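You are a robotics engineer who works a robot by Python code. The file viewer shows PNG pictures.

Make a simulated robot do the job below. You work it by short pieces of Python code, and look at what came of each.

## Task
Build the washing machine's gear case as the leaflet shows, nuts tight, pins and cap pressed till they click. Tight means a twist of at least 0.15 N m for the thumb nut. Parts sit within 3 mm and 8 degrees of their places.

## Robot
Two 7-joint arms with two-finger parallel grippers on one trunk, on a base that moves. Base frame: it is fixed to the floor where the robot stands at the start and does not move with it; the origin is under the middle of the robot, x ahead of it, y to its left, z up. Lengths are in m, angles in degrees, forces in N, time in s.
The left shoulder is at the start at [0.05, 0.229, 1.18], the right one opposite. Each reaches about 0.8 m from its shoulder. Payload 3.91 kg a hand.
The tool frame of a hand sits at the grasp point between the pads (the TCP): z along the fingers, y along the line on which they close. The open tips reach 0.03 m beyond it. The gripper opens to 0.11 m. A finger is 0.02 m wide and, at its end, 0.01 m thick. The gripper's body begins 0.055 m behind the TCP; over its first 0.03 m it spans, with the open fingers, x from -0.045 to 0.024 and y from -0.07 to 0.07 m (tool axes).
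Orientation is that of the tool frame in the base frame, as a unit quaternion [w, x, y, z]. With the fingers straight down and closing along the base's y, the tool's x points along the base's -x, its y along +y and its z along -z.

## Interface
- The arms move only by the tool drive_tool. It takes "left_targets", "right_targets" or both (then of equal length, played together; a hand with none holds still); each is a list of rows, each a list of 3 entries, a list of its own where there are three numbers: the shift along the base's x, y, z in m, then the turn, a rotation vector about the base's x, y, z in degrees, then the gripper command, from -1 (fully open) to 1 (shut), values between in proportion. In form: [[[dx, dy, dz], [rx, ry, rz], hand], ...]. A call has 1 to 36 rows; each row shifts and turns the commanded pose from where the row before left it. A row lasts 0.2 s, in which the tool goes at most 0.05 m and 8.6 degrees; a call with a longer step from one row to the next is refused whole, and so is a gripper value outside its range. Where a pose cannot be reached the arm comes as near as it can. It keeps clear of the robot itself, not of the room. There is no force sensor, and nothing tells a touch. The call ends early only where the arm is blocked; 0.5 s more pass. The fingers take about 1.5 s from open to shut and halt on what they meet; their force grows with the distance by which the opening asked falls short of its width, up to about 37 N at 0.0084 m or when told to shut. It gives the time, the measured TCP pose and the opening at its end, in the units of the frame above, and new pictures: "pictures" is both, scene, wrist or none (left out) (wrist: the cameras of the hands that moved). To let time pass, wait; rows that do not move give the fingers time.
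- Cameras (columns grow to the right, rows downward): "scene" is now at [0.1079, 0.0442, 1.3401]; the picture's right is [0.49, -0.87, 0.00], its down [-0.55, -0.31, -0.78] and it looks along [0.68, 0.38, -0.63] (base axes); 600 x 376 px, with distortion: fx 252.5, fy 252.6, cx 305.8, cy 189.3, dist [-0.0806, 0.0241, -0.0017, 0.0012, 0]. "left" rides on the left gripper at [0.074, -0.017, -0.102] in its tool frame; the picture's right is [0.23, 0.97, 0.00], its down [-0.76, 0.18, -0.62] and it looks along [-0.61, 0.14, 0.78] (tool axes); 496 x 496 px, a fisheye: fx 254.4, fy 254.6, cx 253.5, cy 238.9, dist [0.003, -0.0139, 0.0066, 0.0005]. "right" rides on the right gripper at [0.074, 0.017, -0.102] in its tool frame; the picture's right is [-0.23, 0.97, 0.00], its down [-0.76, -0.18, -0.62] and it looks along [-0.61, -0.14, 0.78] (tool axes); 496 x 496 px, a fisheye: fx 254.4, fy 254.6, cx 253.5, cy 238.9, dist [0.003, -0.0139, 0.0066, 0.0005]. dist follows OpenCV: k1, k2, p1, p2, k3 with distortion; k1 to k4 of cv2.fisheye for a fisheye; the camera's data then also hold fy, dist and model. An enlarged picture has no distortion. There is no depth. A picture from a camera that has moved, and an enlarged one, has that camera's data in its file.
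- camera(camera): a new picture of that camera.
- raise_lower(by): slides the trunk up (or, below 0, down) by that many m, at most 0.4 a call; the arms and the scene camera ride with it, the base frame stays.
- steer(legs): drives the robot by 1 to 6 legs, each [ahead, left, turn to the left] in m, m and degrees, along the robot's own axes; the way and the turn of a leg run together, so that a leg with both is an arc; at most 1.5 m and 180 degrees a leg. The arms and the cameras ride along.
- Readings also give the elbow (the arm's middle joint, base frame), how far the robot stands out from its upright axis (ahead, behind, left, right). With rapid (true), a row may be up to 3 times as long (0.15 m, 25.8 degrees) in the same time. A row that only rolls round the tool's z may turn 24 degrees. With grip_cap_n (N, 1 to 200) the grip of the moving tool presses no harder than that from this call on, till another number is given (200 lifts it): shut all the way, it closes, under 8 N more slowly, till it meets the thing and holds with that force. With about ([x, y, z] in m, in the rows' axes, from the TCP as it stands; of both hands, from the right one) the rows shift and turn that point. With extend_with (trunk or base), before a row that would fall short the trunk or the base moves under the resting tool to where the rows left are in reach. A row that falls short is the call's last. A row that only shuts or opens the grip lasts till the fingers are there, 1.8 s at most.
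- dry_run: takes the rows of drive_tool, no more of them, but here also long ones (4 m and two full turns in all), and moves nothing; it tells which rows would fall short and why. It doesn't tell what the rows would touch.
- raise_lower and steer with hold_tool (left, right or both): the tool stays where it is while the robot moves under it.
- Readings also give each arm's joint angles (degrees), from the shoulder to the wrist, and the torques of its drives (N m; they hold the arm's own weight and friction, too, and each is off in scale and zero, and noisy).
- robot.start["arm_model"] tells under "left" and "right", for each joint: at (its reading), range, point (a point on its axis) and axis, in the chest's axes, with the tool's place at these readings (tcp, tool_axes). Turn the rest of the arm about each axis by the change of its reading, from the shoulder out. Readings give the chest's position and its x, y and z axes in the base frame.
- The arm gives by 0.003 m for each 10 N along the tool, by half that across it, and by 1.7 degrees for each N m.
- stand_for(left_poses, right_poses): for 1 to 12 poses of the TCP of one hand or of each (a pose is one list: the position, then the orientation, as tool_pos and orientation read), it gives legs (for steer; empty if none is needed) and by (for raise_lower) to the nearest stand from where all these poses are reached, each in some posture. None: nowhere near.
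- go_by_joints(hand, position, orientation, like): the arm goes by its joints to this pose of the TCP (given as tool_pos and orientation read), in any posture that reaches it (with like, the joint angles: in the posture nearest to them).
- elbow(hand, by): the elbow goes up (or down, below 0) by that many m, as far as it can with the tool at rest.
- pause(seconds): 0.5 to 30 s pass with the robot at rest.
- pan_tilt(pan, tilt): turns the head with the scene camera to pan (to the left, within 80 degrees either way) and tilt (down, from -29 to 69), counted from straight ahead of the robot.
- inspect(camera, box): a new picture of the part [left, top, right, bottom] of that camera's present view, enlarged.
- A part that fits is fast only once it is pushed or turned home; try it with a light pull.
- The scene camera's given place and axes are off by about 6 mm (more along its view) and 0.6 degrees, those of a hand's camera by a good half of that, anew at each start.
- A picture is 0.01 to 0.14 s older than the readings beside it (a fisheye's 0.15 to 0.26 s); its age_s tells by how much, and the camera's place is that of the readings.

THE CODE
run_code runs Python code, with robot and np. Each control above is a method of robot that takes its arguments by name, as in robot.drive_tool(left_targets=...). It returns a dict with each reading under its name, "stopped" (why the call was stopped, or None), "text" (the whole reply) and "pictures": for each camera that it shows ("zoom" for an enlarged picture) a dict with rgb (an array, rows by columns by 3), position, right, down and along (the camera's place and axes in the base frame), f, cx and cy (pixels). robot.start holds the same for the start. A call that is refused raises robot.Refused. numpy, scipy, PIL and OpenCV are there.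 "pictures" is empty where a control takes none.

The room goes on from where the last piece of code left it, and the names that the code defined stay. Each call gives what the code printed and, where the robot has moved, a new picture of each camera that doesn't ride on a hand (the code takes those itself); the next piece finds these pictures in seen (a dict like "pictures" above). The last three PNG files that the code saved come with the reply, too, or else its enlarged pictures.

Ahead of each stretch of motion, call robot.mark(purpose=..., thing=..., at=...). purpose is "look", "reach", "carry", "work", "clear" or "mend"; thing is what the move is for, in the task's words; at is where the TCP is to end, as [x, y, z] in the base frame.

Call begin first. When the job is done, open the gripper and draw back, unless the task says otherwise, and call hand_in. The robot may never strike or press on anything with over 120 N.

Request:
begin()

```text
The code runs in /workdir/runs/start0.
time_s: 0.0
left_tool_pos: [0.287, 0.4066, 1.1654]
left_orientation: [0.0, 0.0, 1.0, 0.0]
left_finger_gap: 0.1098
left_joint angles: [27.6, 111.8, -4.5, 119.1, 119.3, -100.8, 25.7]
left_joint torques: [2.92, 8.6, 5.62, -3.7, 0.05, 0.03, 0.02]
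left_elbow: [0.015, 0.5156, 1.2926]
right_tool_pos: [0.4114, 0.0628, 1.2165]
right_orientation: [0.0, 0.001, 1.0, 0.0]
right_finger_gap: 0.1098
right_joint angles: [109.7, -0.7, -72.5, 72.4, 104.7, -111.6, 79.1]
right_joint torques: [13.03, 1.5, 5.01, -1.77, -0.08, 0.0, -0.16]
right_elbow: [0.3398, -0.2064, 1.2927]
trunk travel left (down, up): [-0.4, 0.103]
robot x, y, heading: [0.0018, -0.0025, -0.3]
stands out: [0.456, 0.295, 0.588, 0.295]
chest position: [0.0002, 0.001, 1.1797]
chest axes: [[1.0, 0.0, 0.0], [0.0, 1.0, 0.0], [0.0, 0.0, 1.0]]
head pan, tilt: [29.4, 39.2]
at 0 s; pictures: scene
```

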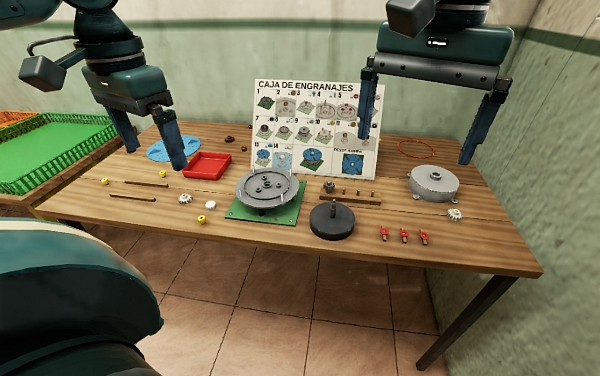

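```python
from PIL import Image
import cv2
print(robot.start.keys())
print(robot.start['arm_model'])
r=robot.inspect(camera='scene',box=[245,72,390,185])
z=r['pictures']['zoom']
print({k:v for k,v in z.items() if k!='rgb'}, z['rgb'].shape)
Image.fromarray(z['rgb']).save('leaf.png')
print(r['text'])
```

```text
dict_keys(['stopped', 'text', 'time_s', 'left_tool_pos', 'left_orientation', 'left_finger_gap', 'left_joint angles', 'left_joint torques', 'left_elbow', 'right_tool_pos', 'right_orientation', 'right_finger_gap', 'right_joint angles', 'right_joint torques', 'right_elbow', 'trunk travel left (down, up)', 'robot x, y, heading', 'stands out', 'chest position', 'chest axes', 'head pan, tilt', 'pictures', 'arm_model'])
{'left': {'at': [27.63, 111.81, -4.51, 119.11, 119.31, -100.79, 25.72], 'range': [[-66.0, 170.0], [-23.0, 147.0], [-147.0, 147.0], [2.0, 144.0], [-164.0, 164.0], [-115.0, 115.0], [-172.0, 172.0]], 'point': [[0.05, 0.1646, 0.0], [0.05, 0.229, 0.0], [0.034, 0.3153, 0.0306], [0.0149, 0.5174, 0.11], [0.1058, 0.493, 0.1376], [0.2863, 0.406, 0.1758], [0.2863, 0.4061, 0.1208]], 'axis': [[0.0, -1.0, 0.0], [0.8859, 0.0, 0.4638], [0.1723, -0.9284, -0.3292], [0.3596, 0.3704, -0.8564], [-0.885, 0.4262, -0.1873], [-0.4338, -0.901, -0.0002], [-0.0001, -0.0002, 1.0]], 'slides': [False, False, False, False, False, False, False], 'tcp': [0.2864, 0.4061, -0.0142], 'tool_axes': [[-1.0, -0.0001, -0.0001], [-0.0001, 1.0, 0.0002], [0.0001, 0.0002, -1.0]]}, 'right': {'at': [109.68, -0.69, -72.46, 72.41, 104.73, -111.63, 79.07], 'range': [[-66.0, 170.0], [-23.0, 147.0], [-147.0, 147.0], [2.0, 144.0], [-164.0, 164.0], [-115.0, 115.0], [-172.0, 172.0]], 'point': [[0.05, -0.1646, 0.0], [0.05, -0.229, 0.0], [0.1376, -0.2279, 0.0313], [0.3396, -0.2062, 0.11], [0.3753, -0.1241, 0.1501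], [0.4114, 0.0621, 0.2253], [0.4115, 0.0621, 0.1703]], 'axis': [[0.0, -1.0, 0.0], [0.3368, 0.0, -0.9416], [0.9415, 0.0121, 0.3368], [-0.3177, -0.3013, 0.899], [0.1773, 0.9126, 0.3685], [0.9816, -0.1909, 0.0002], [0.0002, -0.0002, -1.0]], 'slides': [False, False, False, False, False, False, False], 'tcp': [0.4115, 0.062, 0.0353], 'tool_axes': [[-1.0, 0.0012, -0.0002], [0.0012, 1.0, -0.0002], [0.0002, -0.0002, -1.0]]}}
{'position': array([0.1079, 0.0442, 1.3401]), 'right': array([ 0.4902, -0.8716,  0.    ]), 'down': array([-0.5507, -0.3097, -0.7751]), 'along': array([ 0.6756,  0.38  , -0.6318]), 'f': 823.7, 'cx': 260.9, 'cy': 390.6, 'age_s': 0.047} (377, 600, 3)
3.26 times; it has an f, cx and cy of its own
at 0 s; pictures: leaf.png
```

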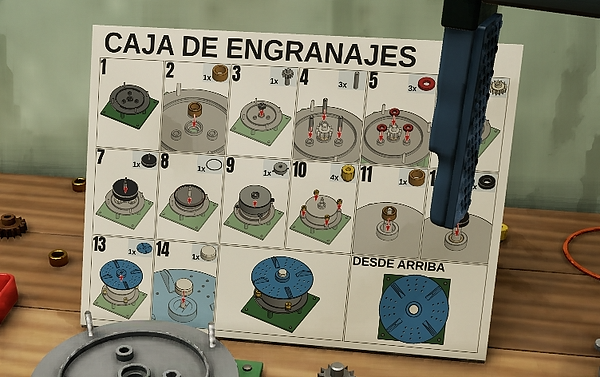

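```python
def zoom(cam,box,name,up=2):
    r=robot.inspect(camera=cam,box=box)
    z=r['pictures']['zoom']
    im=Image.fromarray(z['rgb'])
    if up!=1: im=im.resize((int(im.width*up),int(im.height*up)),Image.LANCZOS)
    im.save(name)
    return z
z=zoom('scene',[252,84,322,128],'a.png')
z=zoom('scene',[312,84,382,128],'b.png')
z=zoom('scene',[250,112,320,156],'c.png')
```

```text
at 0 s; pictures: a.png, b.png, c.png
```

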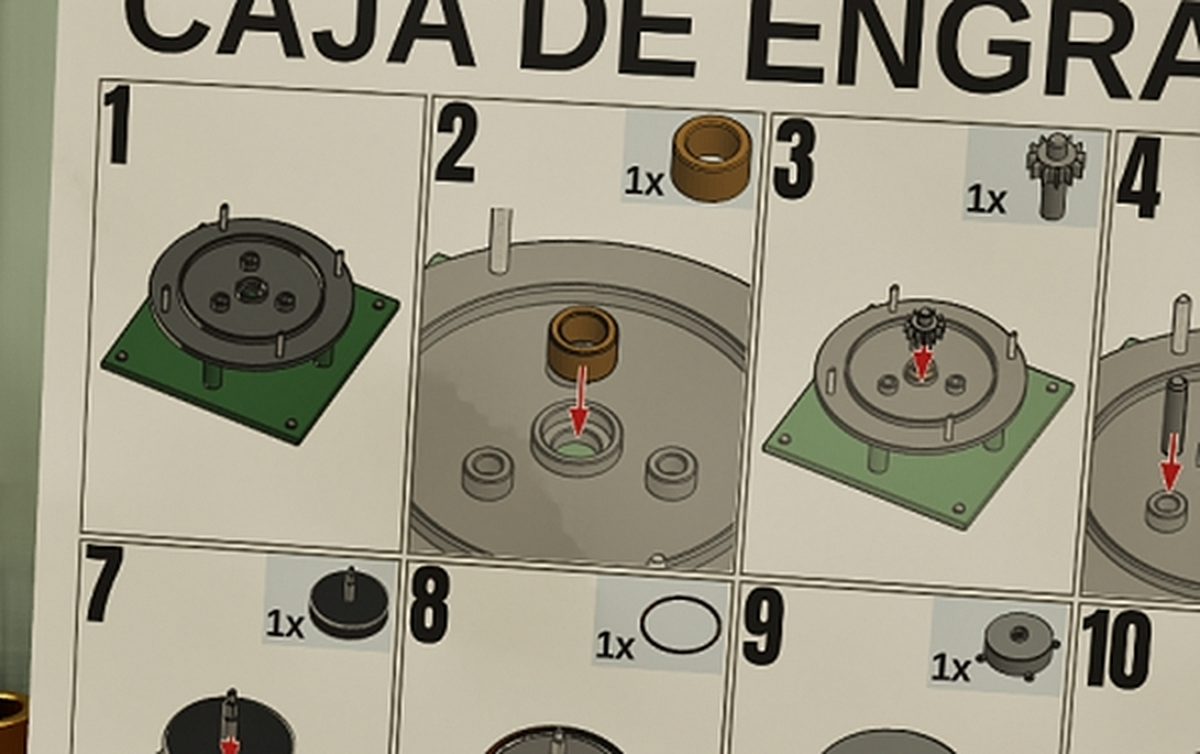

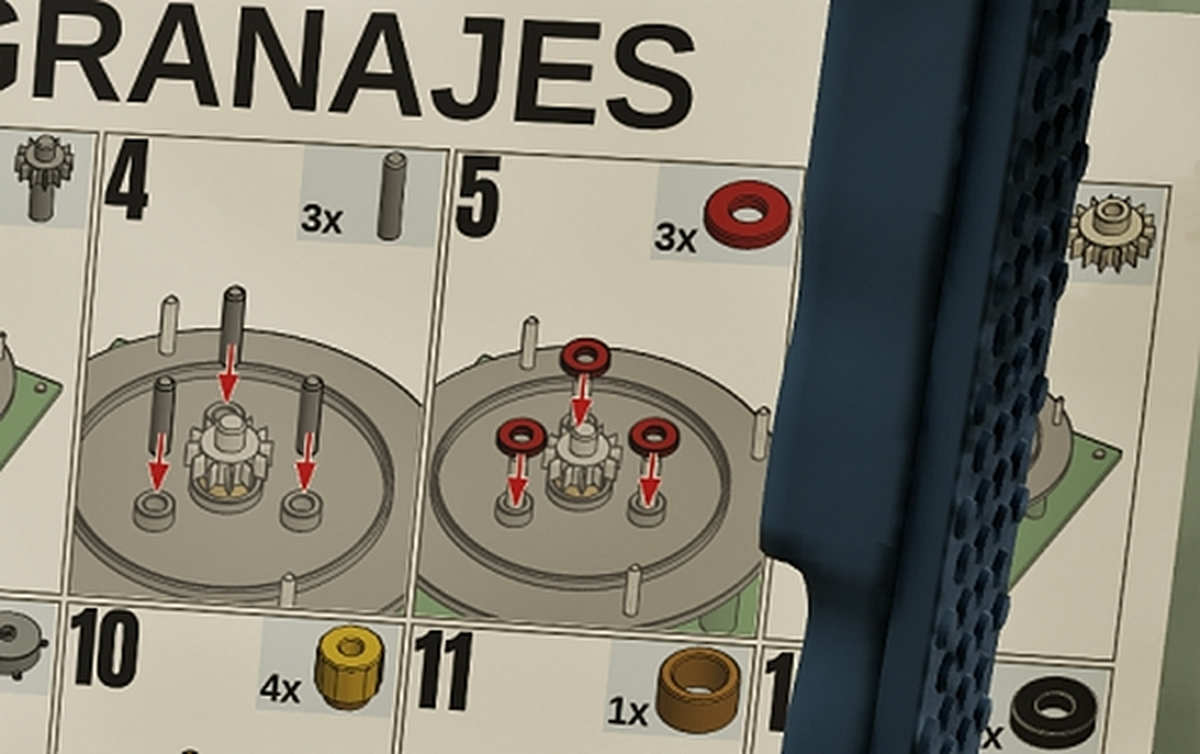

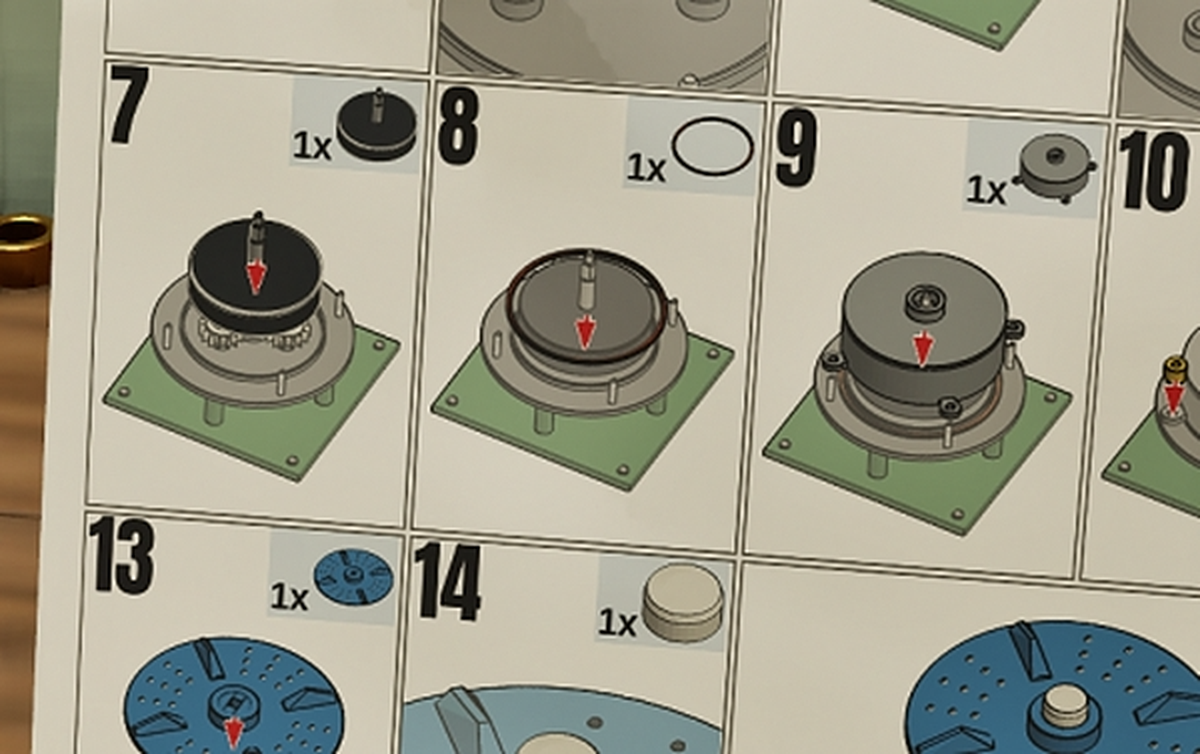

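```python
z=zoom('scene',[310,112,380,156],'a.png')
z=zoom('scene',[248,138,318,182],'b.png')
z=zoom('scene',[308,138,378,182],'c.png')
```

```text
at 0 s; pictures: a.png, b.png, c.png
```

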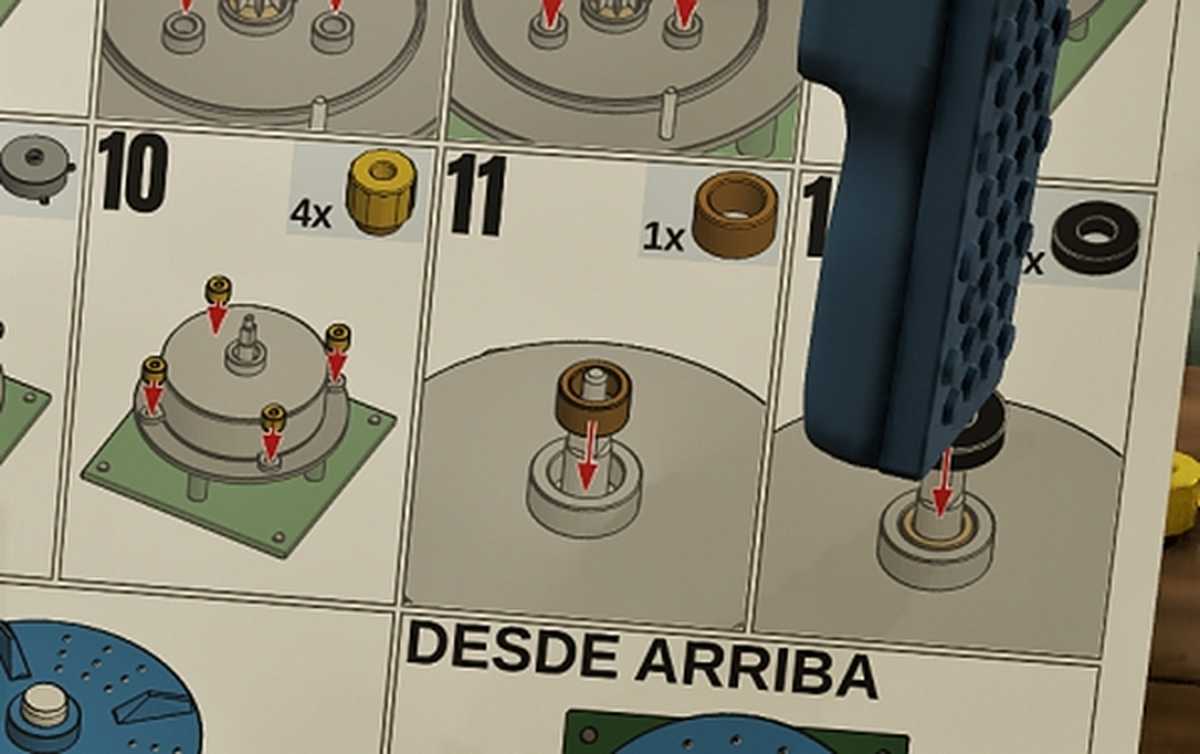

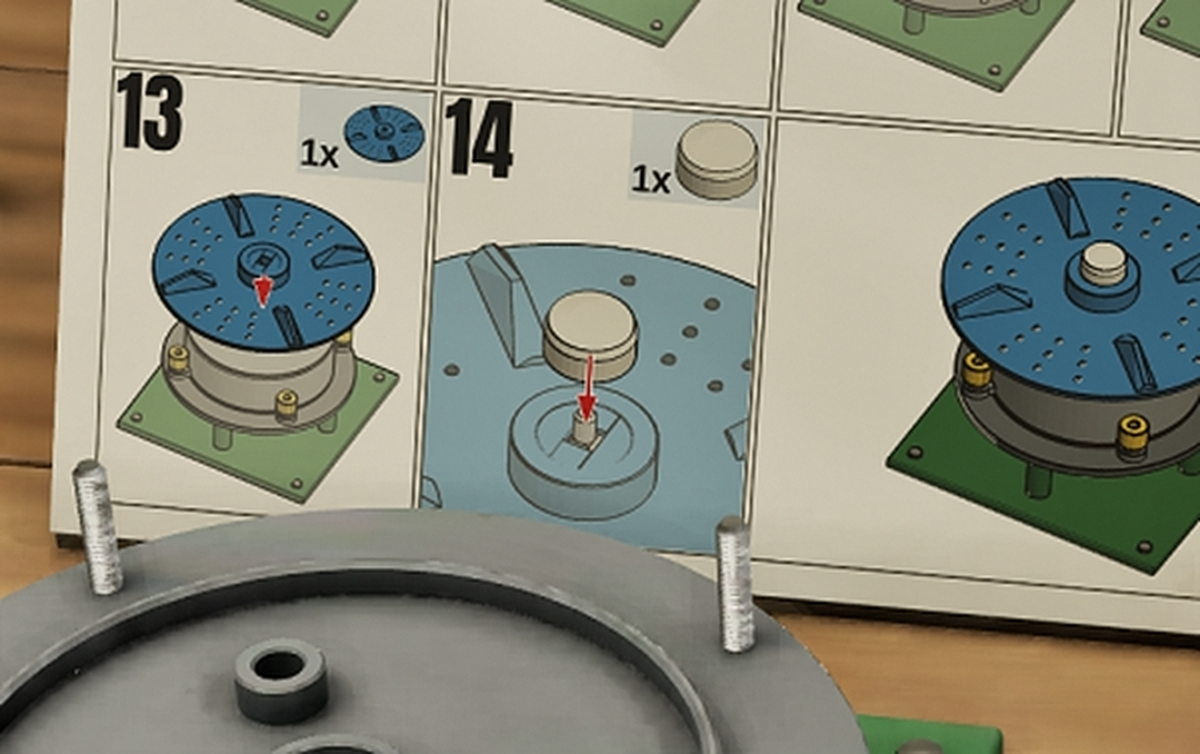

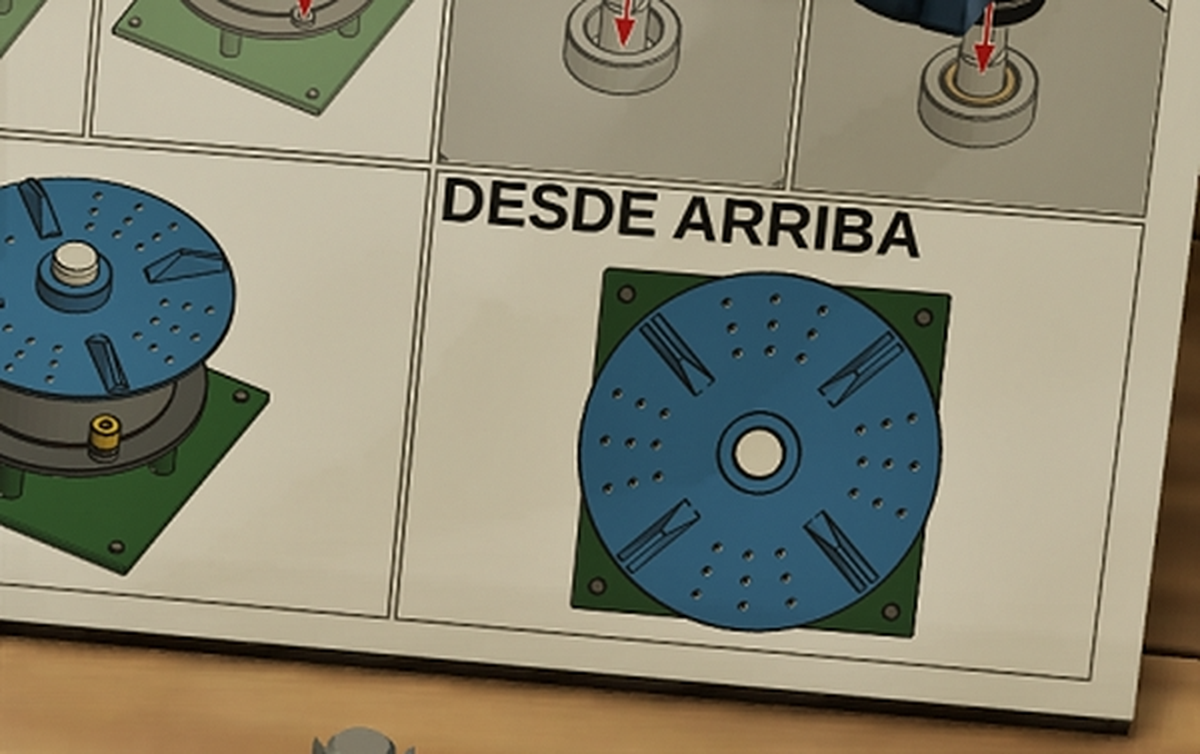

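```python
z=zoom('scene',[90,130,240,235],'a.png')
z=zoom('scene',[215,155,365,250],'b.png')
z=zoom('scene',[340,130,490,255],'c.png')
```

```text
at 0 s; pictures: a.png, b.png, c.png
```

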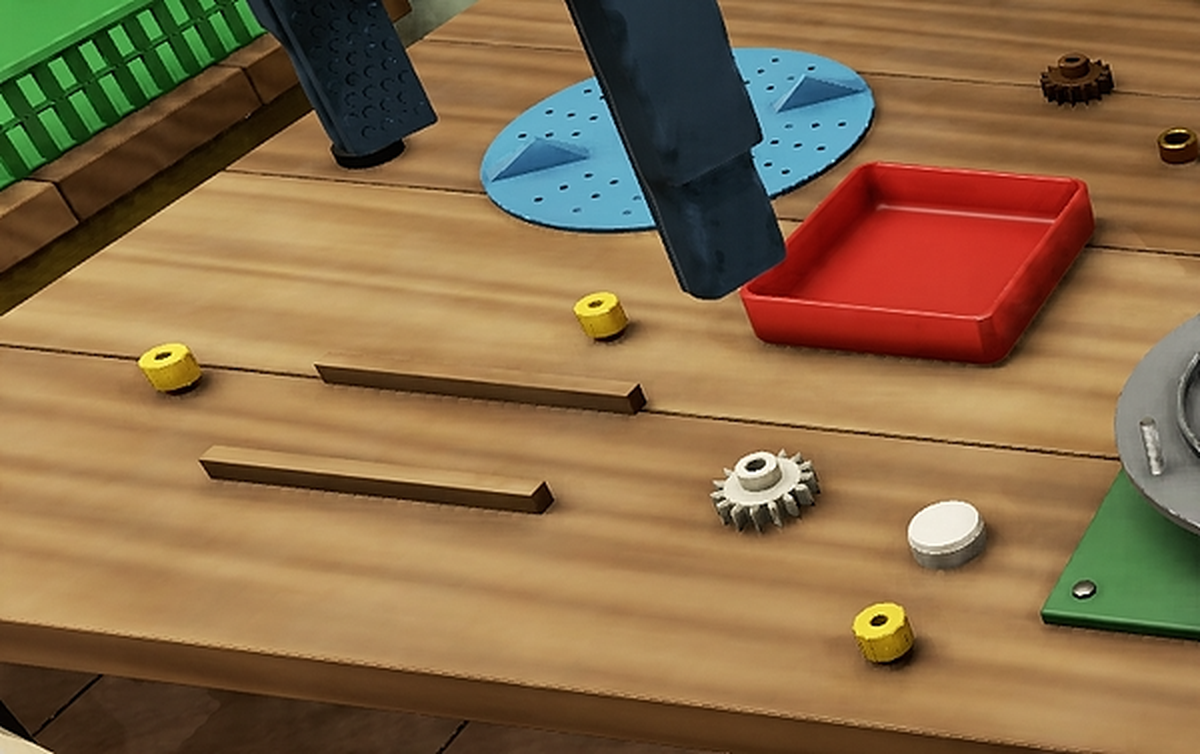

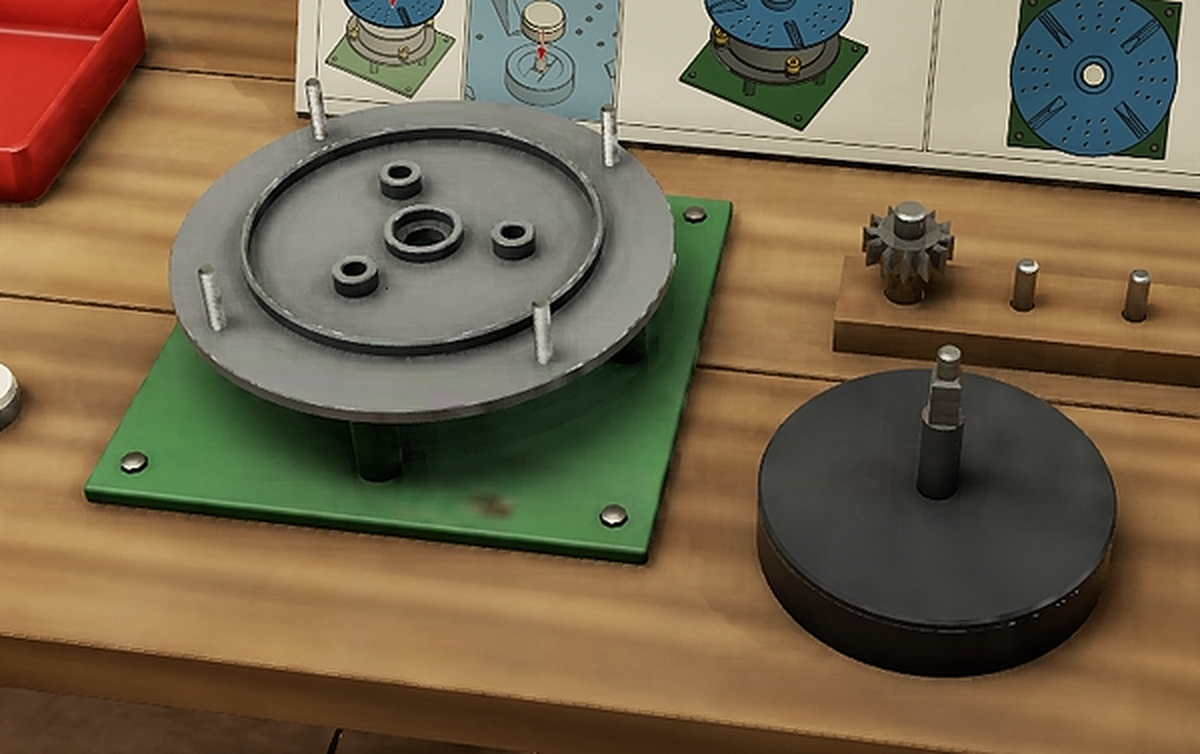

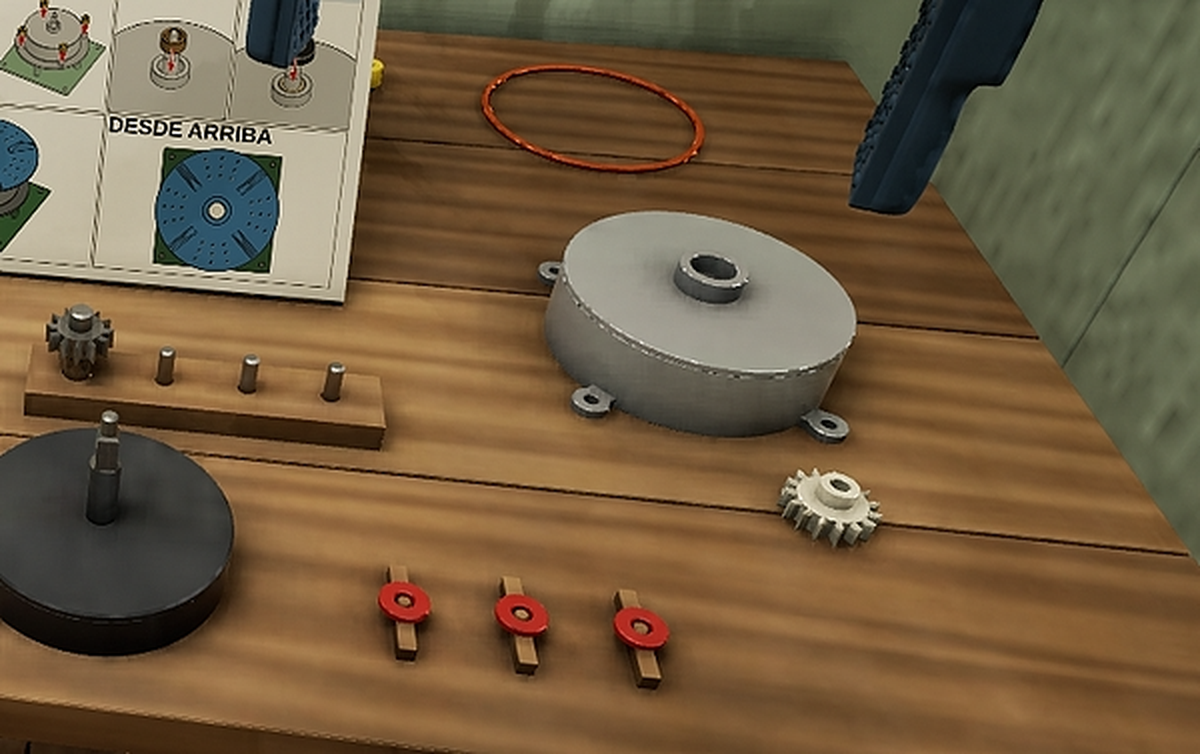

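```python
def save(p,name,up=2):
    im=Image.fromarray(p['rgb'])
    if up!=1: im=im.resize((int(im.width*up),int(im.height*up)),Image.LANCZOS)
    im.save(name)
L0=robot.camera(camera='left')['pictures']['left']
R0=robot.camera(camera='right')['pictures']['right']
S0=robot.camera(camera='scene')['pictures']['scene']
for p in (L0,R0,S0): print({k:v for k,v in p.items() if k!='rgb'})
save(L0,'a.png');save(R0,'b.png');save(S0,'c.png')
```

```text
{'position': array([0.2125, 0.3889, 1.2685]), 'right': array([-2.286e-01,  9.735e-01, -6.000e-04]), 'down': array([0.7619, 0.1793, 0.6224]), 'along': array([ 0.6061,  0.1419, -0.7827]), 'f': 254.4, 'cx': 253.5, 'cy': 238.9, 'fy': 254.6, 'dist': array([ 0.003 , -0.0139,  0.0066,  0.0005]), 'model': 'fisheye', 'age_s': 0.203}
{'position': array([0.3375, 0.0796, 1.3162]), 'right': array([ 2.284e-01,  9.736e-01, -7.000e-04]), 'down': array([ 0.7617, -0.1782,  0.623 ]), 'along': array([ 0.6064, -0.1428, -0.7822]), 'f': 254.4, 'cx': 253.5, 'cy': 238.9, 'fy': 254.6, 'dist': array([ 0.003 , -0.0139,  0.0066,  0.0005]), 'model': 'fisheye', 'age_s': 0.207}
{'position': array([0.1079, 0.0442, 1.3401]), 'right': array([ 0.4902, -0.8716,  0.    ]), 'down': array([-0.5507, -0.3097, -0.7751]), 'along': array([ 0.6756,  0.38  , -0.6318]), 'f': 252.5, 'cx': 305.8, 'cy': 189.3, 'fy': 252.6, 'dist': array([-0.0806,  0.0241, -0.0017,  0.0012,  0.    ]), 'model': 'radial', 'age_s': 0.047}
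at 0 s; pictures: a.png, b.png, c.png
```

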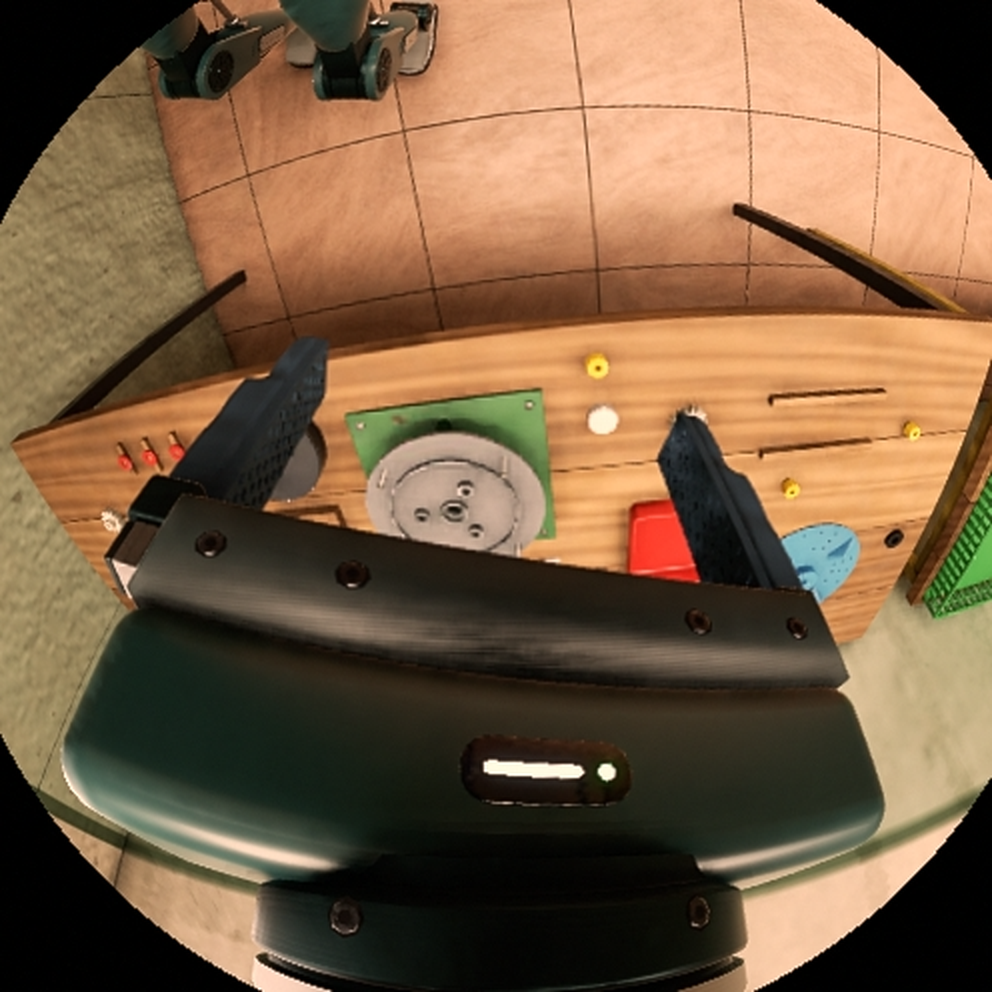

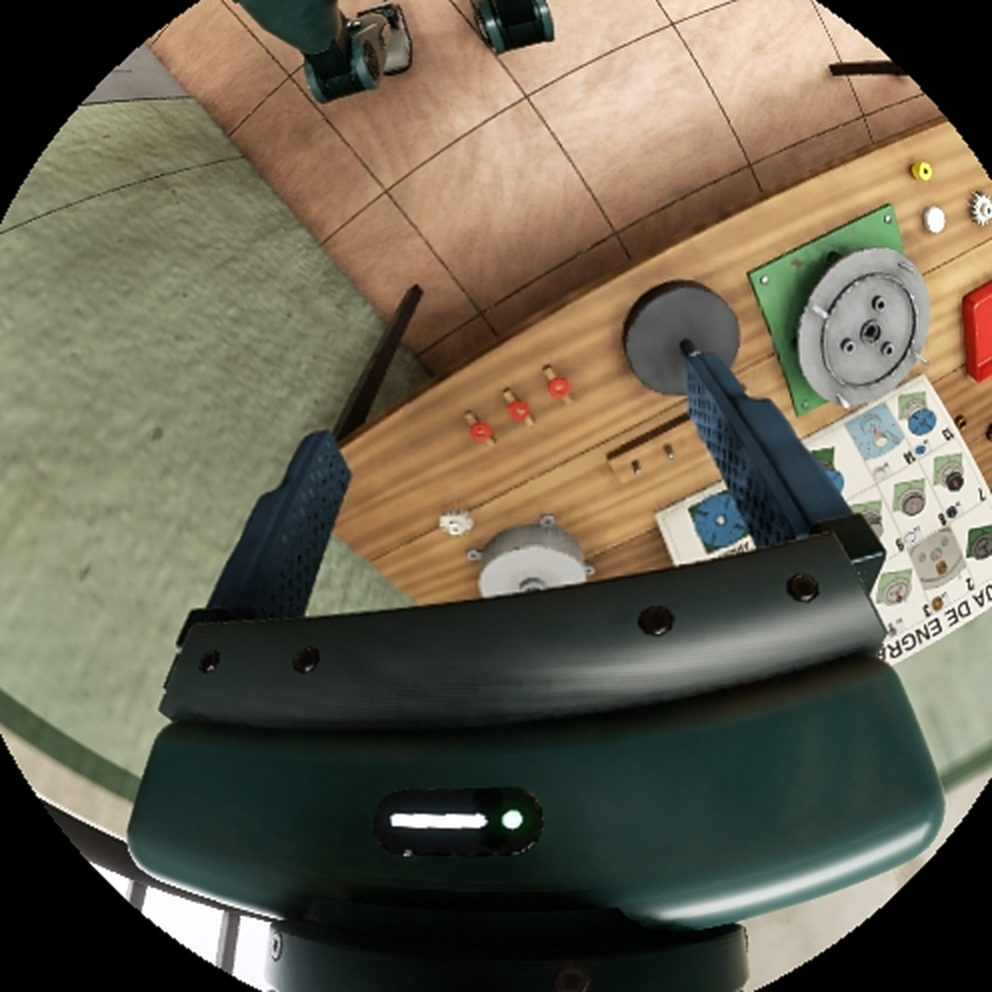

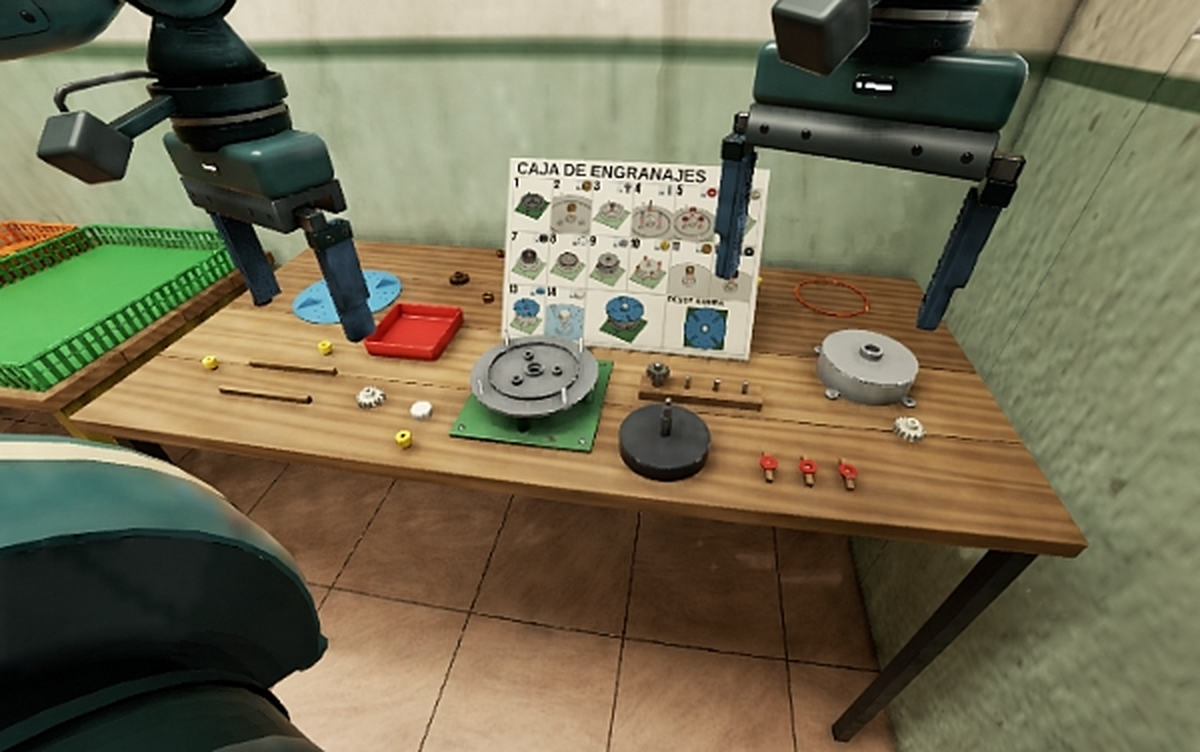

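```python
from scipy.spatial.transform import Rotation as Rot
from scipy.optimize import least_squares
np.set_printoptions(precision=4,suppress=True,linewidth=150)
def camR(p):
    R=np.array([p['right'],p['down'],p['along']],float)
    U,_,Vt=np.linalg.svd(R); return U@Vt   # rows: cam axes in base
def Kmat(p): return np.array([[p['f'],0,p['cx']],[0,p.get('fy',p['f']),p['cy']],[0,0,1.]])
def ray(p,u,v):
    pt=np.array([[[u,v]]],float); m=p.get('model')
    if m=='fisheye':
        xd=(u-p['cx'])/p['f']; yd=(v-p['cy'])/p['fy']; rd=np.hypot(xd,yd); k=p['dist']; th=rd
        for _ in range(20): th=rd/(1+k[0]*th**2+k[1]*th**4+k[2]*th**6+k[3]*th**8)
        d=np.array([xd/max(rd,1e-9)*np.sin(th),yd/max(rd,1e-9)*np.sin(th),np.cos(th)])
    elif m=='radial':
        x=cv2.undistortPointsIter(pt,Kmat(p),np.array(p['dist'],float),None,None,(3,100,1e-9))[0,0]; d=np.array([x[0],x[1],1])
    else: d=np.array([(u-p['cx'])/p['f'],(v-p['cy'])/p.get('fy',p['f']),1])
    d=camR(p).T@d; return np.array(p['position'],float),d/np.linalg.norm(d)
def proj(p,X):
    X=np.atleast_2d(np.array(X,float)); c=(X-p['position'])@camR(p).T; m=p.get('model')
    if m=='fisheye':
        r=np.hypot(c[:,0],c[:,1]); th=np.arctan2(r,c[:,2]); k=p['dist']
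        rd=th*(1+k[0]*th**2+k[1]*th**4+k[2]*th**6+k[3]*th**8); x=c[:,0]/np.maximum(r,1e-9)*rd; y=c[:,1]/np.maximum(r,1e-9)*rd
    else:
        x=c[:,0]/c[:,2]; y=c[:,1]/c[:,2]
        if m=='radial':
            k1,k2,p1,p2,k3=p['dist']; r2=x*x+y*y; s=1+k1*r2+k2*r2**2+k3*r2**3
            x,y=x*s+2*p1*x*y+p2*(r2+2*x*x), y*s+p1*(r2+2*y*y)+2*p2*x*y
    return np.c_[x*p['f']+p['cx'],y*p.get('fy',p['f'])+p['cy']]
def onz(p,u,v,z):
    o,d=ray(p,u,v); return o+d*(z-o[2])/d[2]
def tri(obs):
    A=np.zeros((3,3));b=np.zeros(3);rs=[ray(*o) for o in obs]
    for o,d in rs:
        M=np.eye(3)-np.outer(d,d);A+=M;b+=M@o
    X=np.linalg.solve(A,b)
    return X,[float(np.linalg.norm(np.cross(X-o,d))) for o,d in rs]
def h(x): return (x+0.5)/2-0.5
for n,s,l,r in [('screwFL',(459,428),(529,405),(887,218)),('screwFR',(582,442),(361,426),(765,281)),('centre',(535,368),(454,511),(871,332)),('nut',(404,435),(598,368),(926,171)),('cap',(421,406),(603,420),(936,220)),('washer1',(768,462),(178,450),(559,388)),('washer3',(848,470),(124,462),(480,433))]:
    print(n,tri([(S0,h(s[0]),h(s[1])),(L0,h(l[0]),h(l[1])),(R0,h(r[0]),h(r[1]))]))
```

```text
screwFL (array([0.4451, 0.4686, 0.8459]), [0.009937122619562899, 0.004326294191044621, 0.006176047039447197])
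screwFR (array([0.5089, 0.3084, 0.8431]), [0.007748593613931638, 0.0029865792712516705, 0.005721978778023212])
centre (array([0.5572, 0.4171, 0.8932]), [0.006556330337356774, 0.0027802953182410007, 0.005388728802729752])
nut (array([0.3884, 0.5178, 0.856 ]), [0.007257805992853406, 0.0036266870574970826, 0.004948504381610181])
cap (array([0.4444, 0.5426, 0.8514]), [0.008177727838573892, 0.0038885366062314844, 0.006168446049006045])
washer1 (array([0.5916, 0.0769, 0.8447]), [0.0053115844546128815, 0.0030648207972561983, 0.005842616472035672])
washer3 (array([ 0.627 , -0.0181,  0.847 ]), [0.004935782438742216, 0.0018970182010333665, 0.004940874013706288])
at 0 s; pictures: none, as the robot has not moved
```

```python
ZT=0.84
pts={'tblFL':(70,418),'tblFR':(1087,544),'tblBR':(912,277),'tblBL':(330,241),'nutA':(404,440),'nutB':(325,350),'nutC':(210,364),'nutD':(760,283),'cap':(421,412),'gearL':(371,400),'gearR':(909,431),'gearBrown':(459,280),'bushA':(488,299),'bushB':(500,255),'oring':(833,298),'cover':(866,378),'ring':(665,452),'puls':(347,298),'seal':(264,302),'sun':(657,388),'pin1':(687,391),'pin3':(745,395),'w1':(768,466),'w3':(848,473),'tray':(415,338),'leafL':(500,342),'leafR':(749,360),'plateFL':(450,436),'plateFR':(591,451),'plateBR':(613,362),'stickA':(265,397),'stickB':(292,370)}
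a=np.radians(21.7); ef=np.array([np.cos(a),np.sin(a),0]); el=np.array([-np.sin(a),np.cos(a),0])
for n,(u,v) in pts.items():
    X=onz(S0,h(u),h(v),ZT); print(n,X, 'fwd %.3f left %.3f'%(X@ef,X@el))
z=zoom('scene',[195,110,275,165],'a.png')
z=zoom('left',[340,190,490,310],'b.png')
z=zoom('right',[400,120,496,260],'c.png')
```

```text
tblFL [0.1534 1.0181 0.84  ] fwd 0.519 left 0.889
tblFR [ 0.647  -0.2871  0.84  ] fwd 0.495 left -0.506
tblBR [ 1.2628 -0.0486  0.84  ] fwd 1.155 left -0.512
tblBL [0.7697 1.2147 0.84  ] fwd 1.164 left 0.844
nutA [0.3848 0.5306 0.84  ] fwd 0.554 left 0.351
nutB [0.4673 0.8179 0.84  ] fwd 0.737 left 0.587
nutC [0.34  0.963 0.84 ] fwd 0.672 left 0.769
nutD [1.0659 0.2326 0.84  ] fwd 1.076 left -0.178
cap [0.4382 0.5521 0.84  ] fwd 0.611 left 0.351
gearL [0.4189 0.6395 0.84  ] fwd 0.626 left 0.439
gearR [ 0.7472 -0.0808  0.84  ] fwd 0.664 left -0.351
gearBrown [0.7711 0.7849 0.84  ] fwd 1.007 left 0.444
bushA [0.7398 0.6791 0.84  ] fwd 0.938 left 0.357
bushB [0.906  0.7852 0.84  ] fwd 1.132 left 0.395
oring [1.0796 0.0872 0.84  ] fwd 1.035 left -0.318
cover [ 0.8436 -0.0078  0.84  ] fwd 0.781 left -0.319
ring [0.543 0.208 0.84 ] fwd 0.581 left -0.008
puls [0.6053 0.9357 0.84  ] fwd 0.908 left 0.646
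seal [0.5112 1.0782 0.84  ] fwd 0.874 left 0.813
sun [0.6576 0.2743 0.84  ] fwd 0.712 left 0.012
pin1 [0.6736 0.2313 0.84  ] fwd 0.711 left -0.034
pin3 [0.708  0.1506 0.84  ] fwd 0.714 left -0.122
w1 [0.5858 0.0798 0.84  ] fwd 0.574 left -0.142
w3 [ 0.6242 -0.0159  0.84  ] fwd 0.574 left -0.246
tray [0.5717 0.7047 0.84  ] fwd 0.792 left 0.443
leafL [0.636  0.5639 0.84  ] fwd 0.799 left 0.289
leafR [0.7969 0.1723 0.84  ] fwd 0.804 left -0.135
plateFL [0.423  0.4799 0.84  ] fwd 0.570 left 0.290
plateFR [0.4962 0.295  0.84  ] fwd 0.570 left 0.091
plateBR [0.6819 0.3654 0.84  ] fwd 0.769 left 0.087
stickA [0.3385 0.7938 0.84  ] fwd 0.608 left 0.612
stickB [0.4027 0.8183 0.84  ] fwd 0.677 left 0.611
at 0 s; pictures: a.png, b.png, c.png
```

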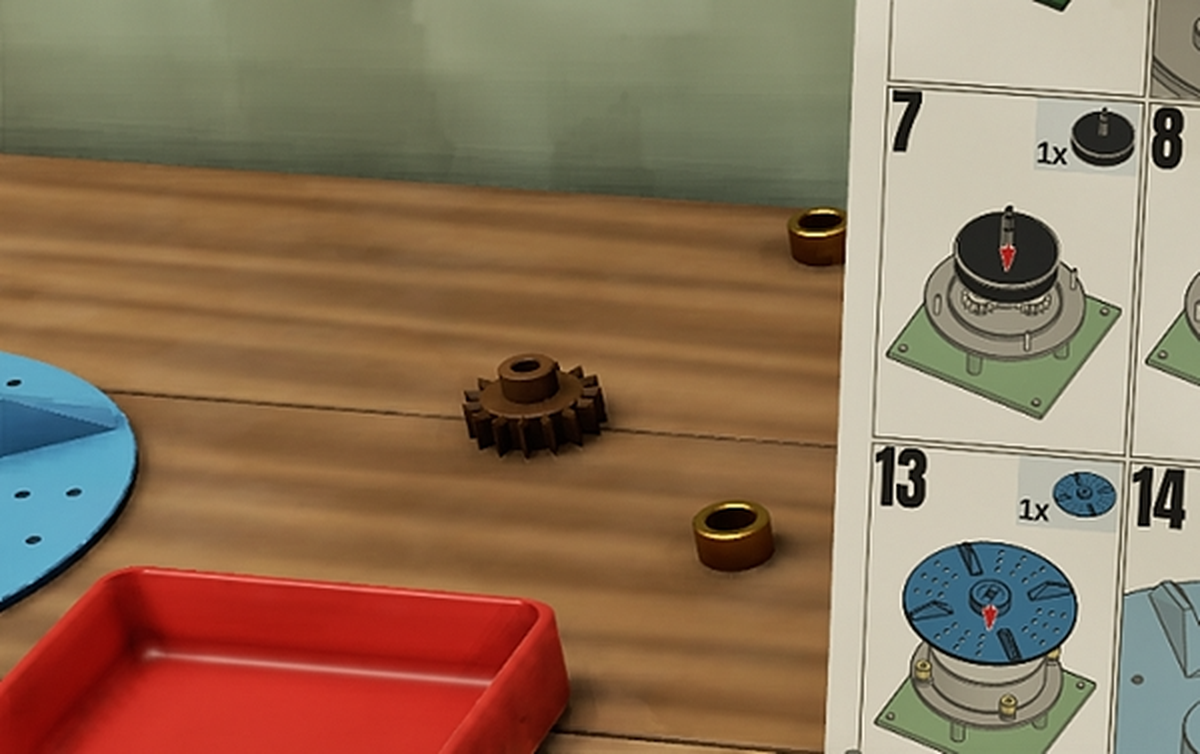

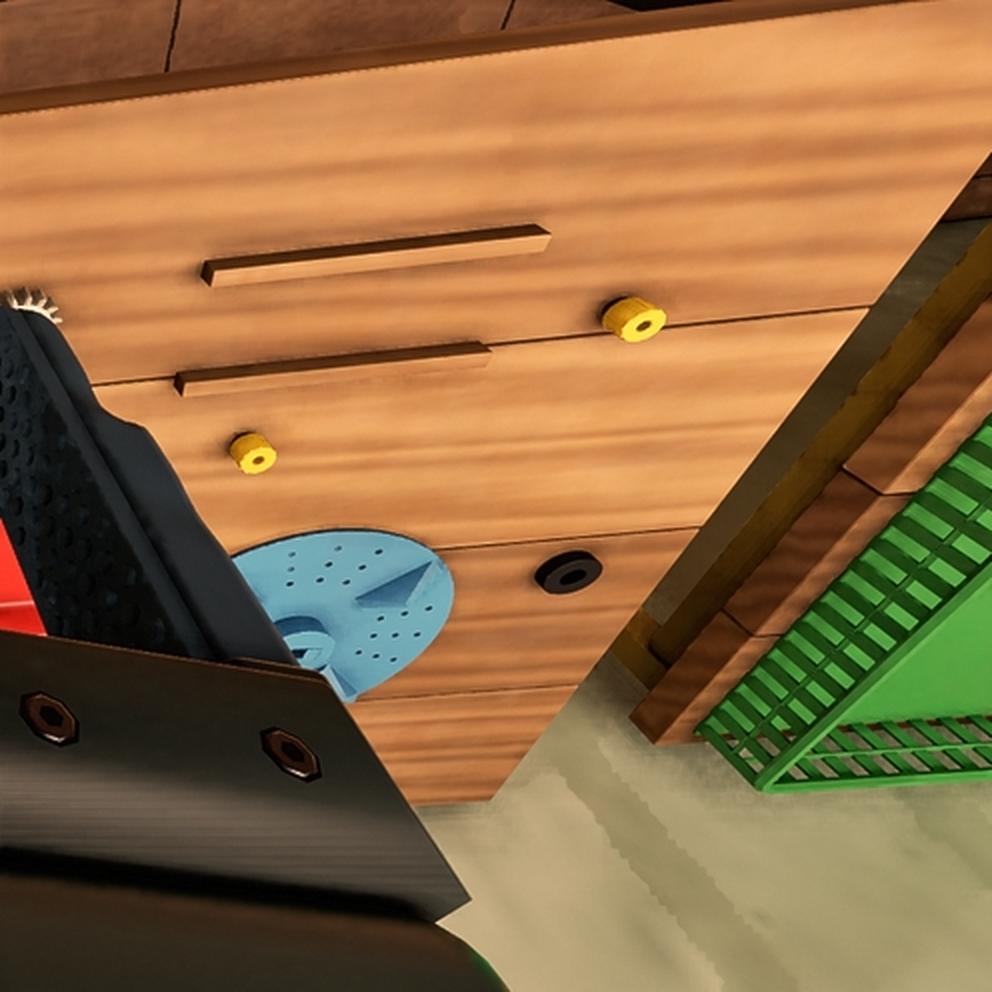

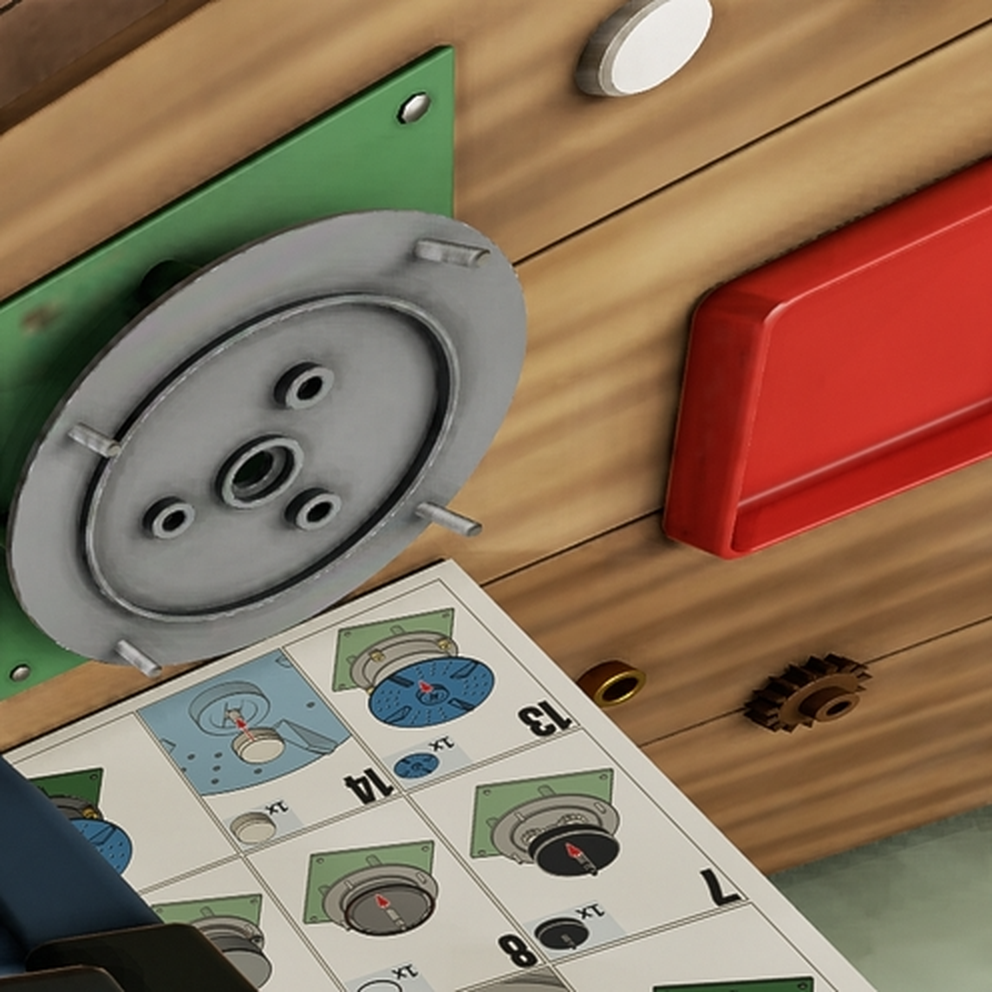

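```python
z=zoom('left',[60,0,240,90],'a.png')
z=zoom('right',[100,0,300,90],'b.png')
print(tri([(S0,h(511),h(158)),(R0,h(1100),h(560))]))
for n,(u,v) in {'TL':(511,158),'TR':(770,169)}.items():
    o,d=ray(S0,h(u),h(v))
    Lc={'TL':0.289,'TR':-0.135}[n]
    t=(Lc-o@el)/(d@el); X=o+t*d; print(n,X,X@ef,X@el)
def quat(R):
    q=Rot.from_matrix(R).as_quat(); return [float(q[3]),float(q[0]),float(q[1]),float(q[2])]
def Rq(q): return Rot.from_quat([q[1],q[2],q[3],q[0]]).as_matrix()
RD=np.diag([-1.,1,-1])
def Rz(a): return Rot.from_euler('z',a,degrees=True).as_matrix()
def Ry(a): return Rot.from_euler('y',a,degrees=True).as_matrix()
def Rx(a): return Rot.from_euler('x',a,degrees=True).as_matrix()
def T(F,L,z): return F*ef+L*el+np.array([0,0,z])
for F,L in [(0.938,0.357),(1.132,0.395)]:
  for tilt in (0,30,45):
    R=Rz(21.7)@Ry(-tilt)@RD
    try:
        r=robot.stand_for(left_poses=[list(T(F,L,0.875))+quat(R)])
        print(F,L,tilt,r['text'])
    except Exception as e: print(e)
```

```text
(array([0.5618, 0.4262, 1.2025]), [0.020118861405430243, 0.020118861405430205])
TL [0.7969 0.6282 1.0991] 0.9726771203833735 0.28900000000000003
TR [0.9292 0.2245 1.1058] 0.9463363976140979 -0.13499999999999998
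0.938 0.357 0 legs: [[0.3, 0.15, 0.0]]
by: -0.1
0.938 0.357 30 legs: [[0.225, 0.15, 0.0]]
by: 0.0
0.938 0.357 45 legs: [[0.15, 0.15, 0.0]]
by: -0.1
1.132 0.395 0 legs: None
by: None
1.132 0.395 30 legs: [[0.15, 0.45, 0.0], [0.0, 0.0, -60.0]]
by: -0.1
1.132 0.395 45 legs: [[0.15, 0.45, 0.0], [0.0, 0.0, -30.0]]
by: -0.1
at 0 s; pictures: scene, a.png, b.png
```

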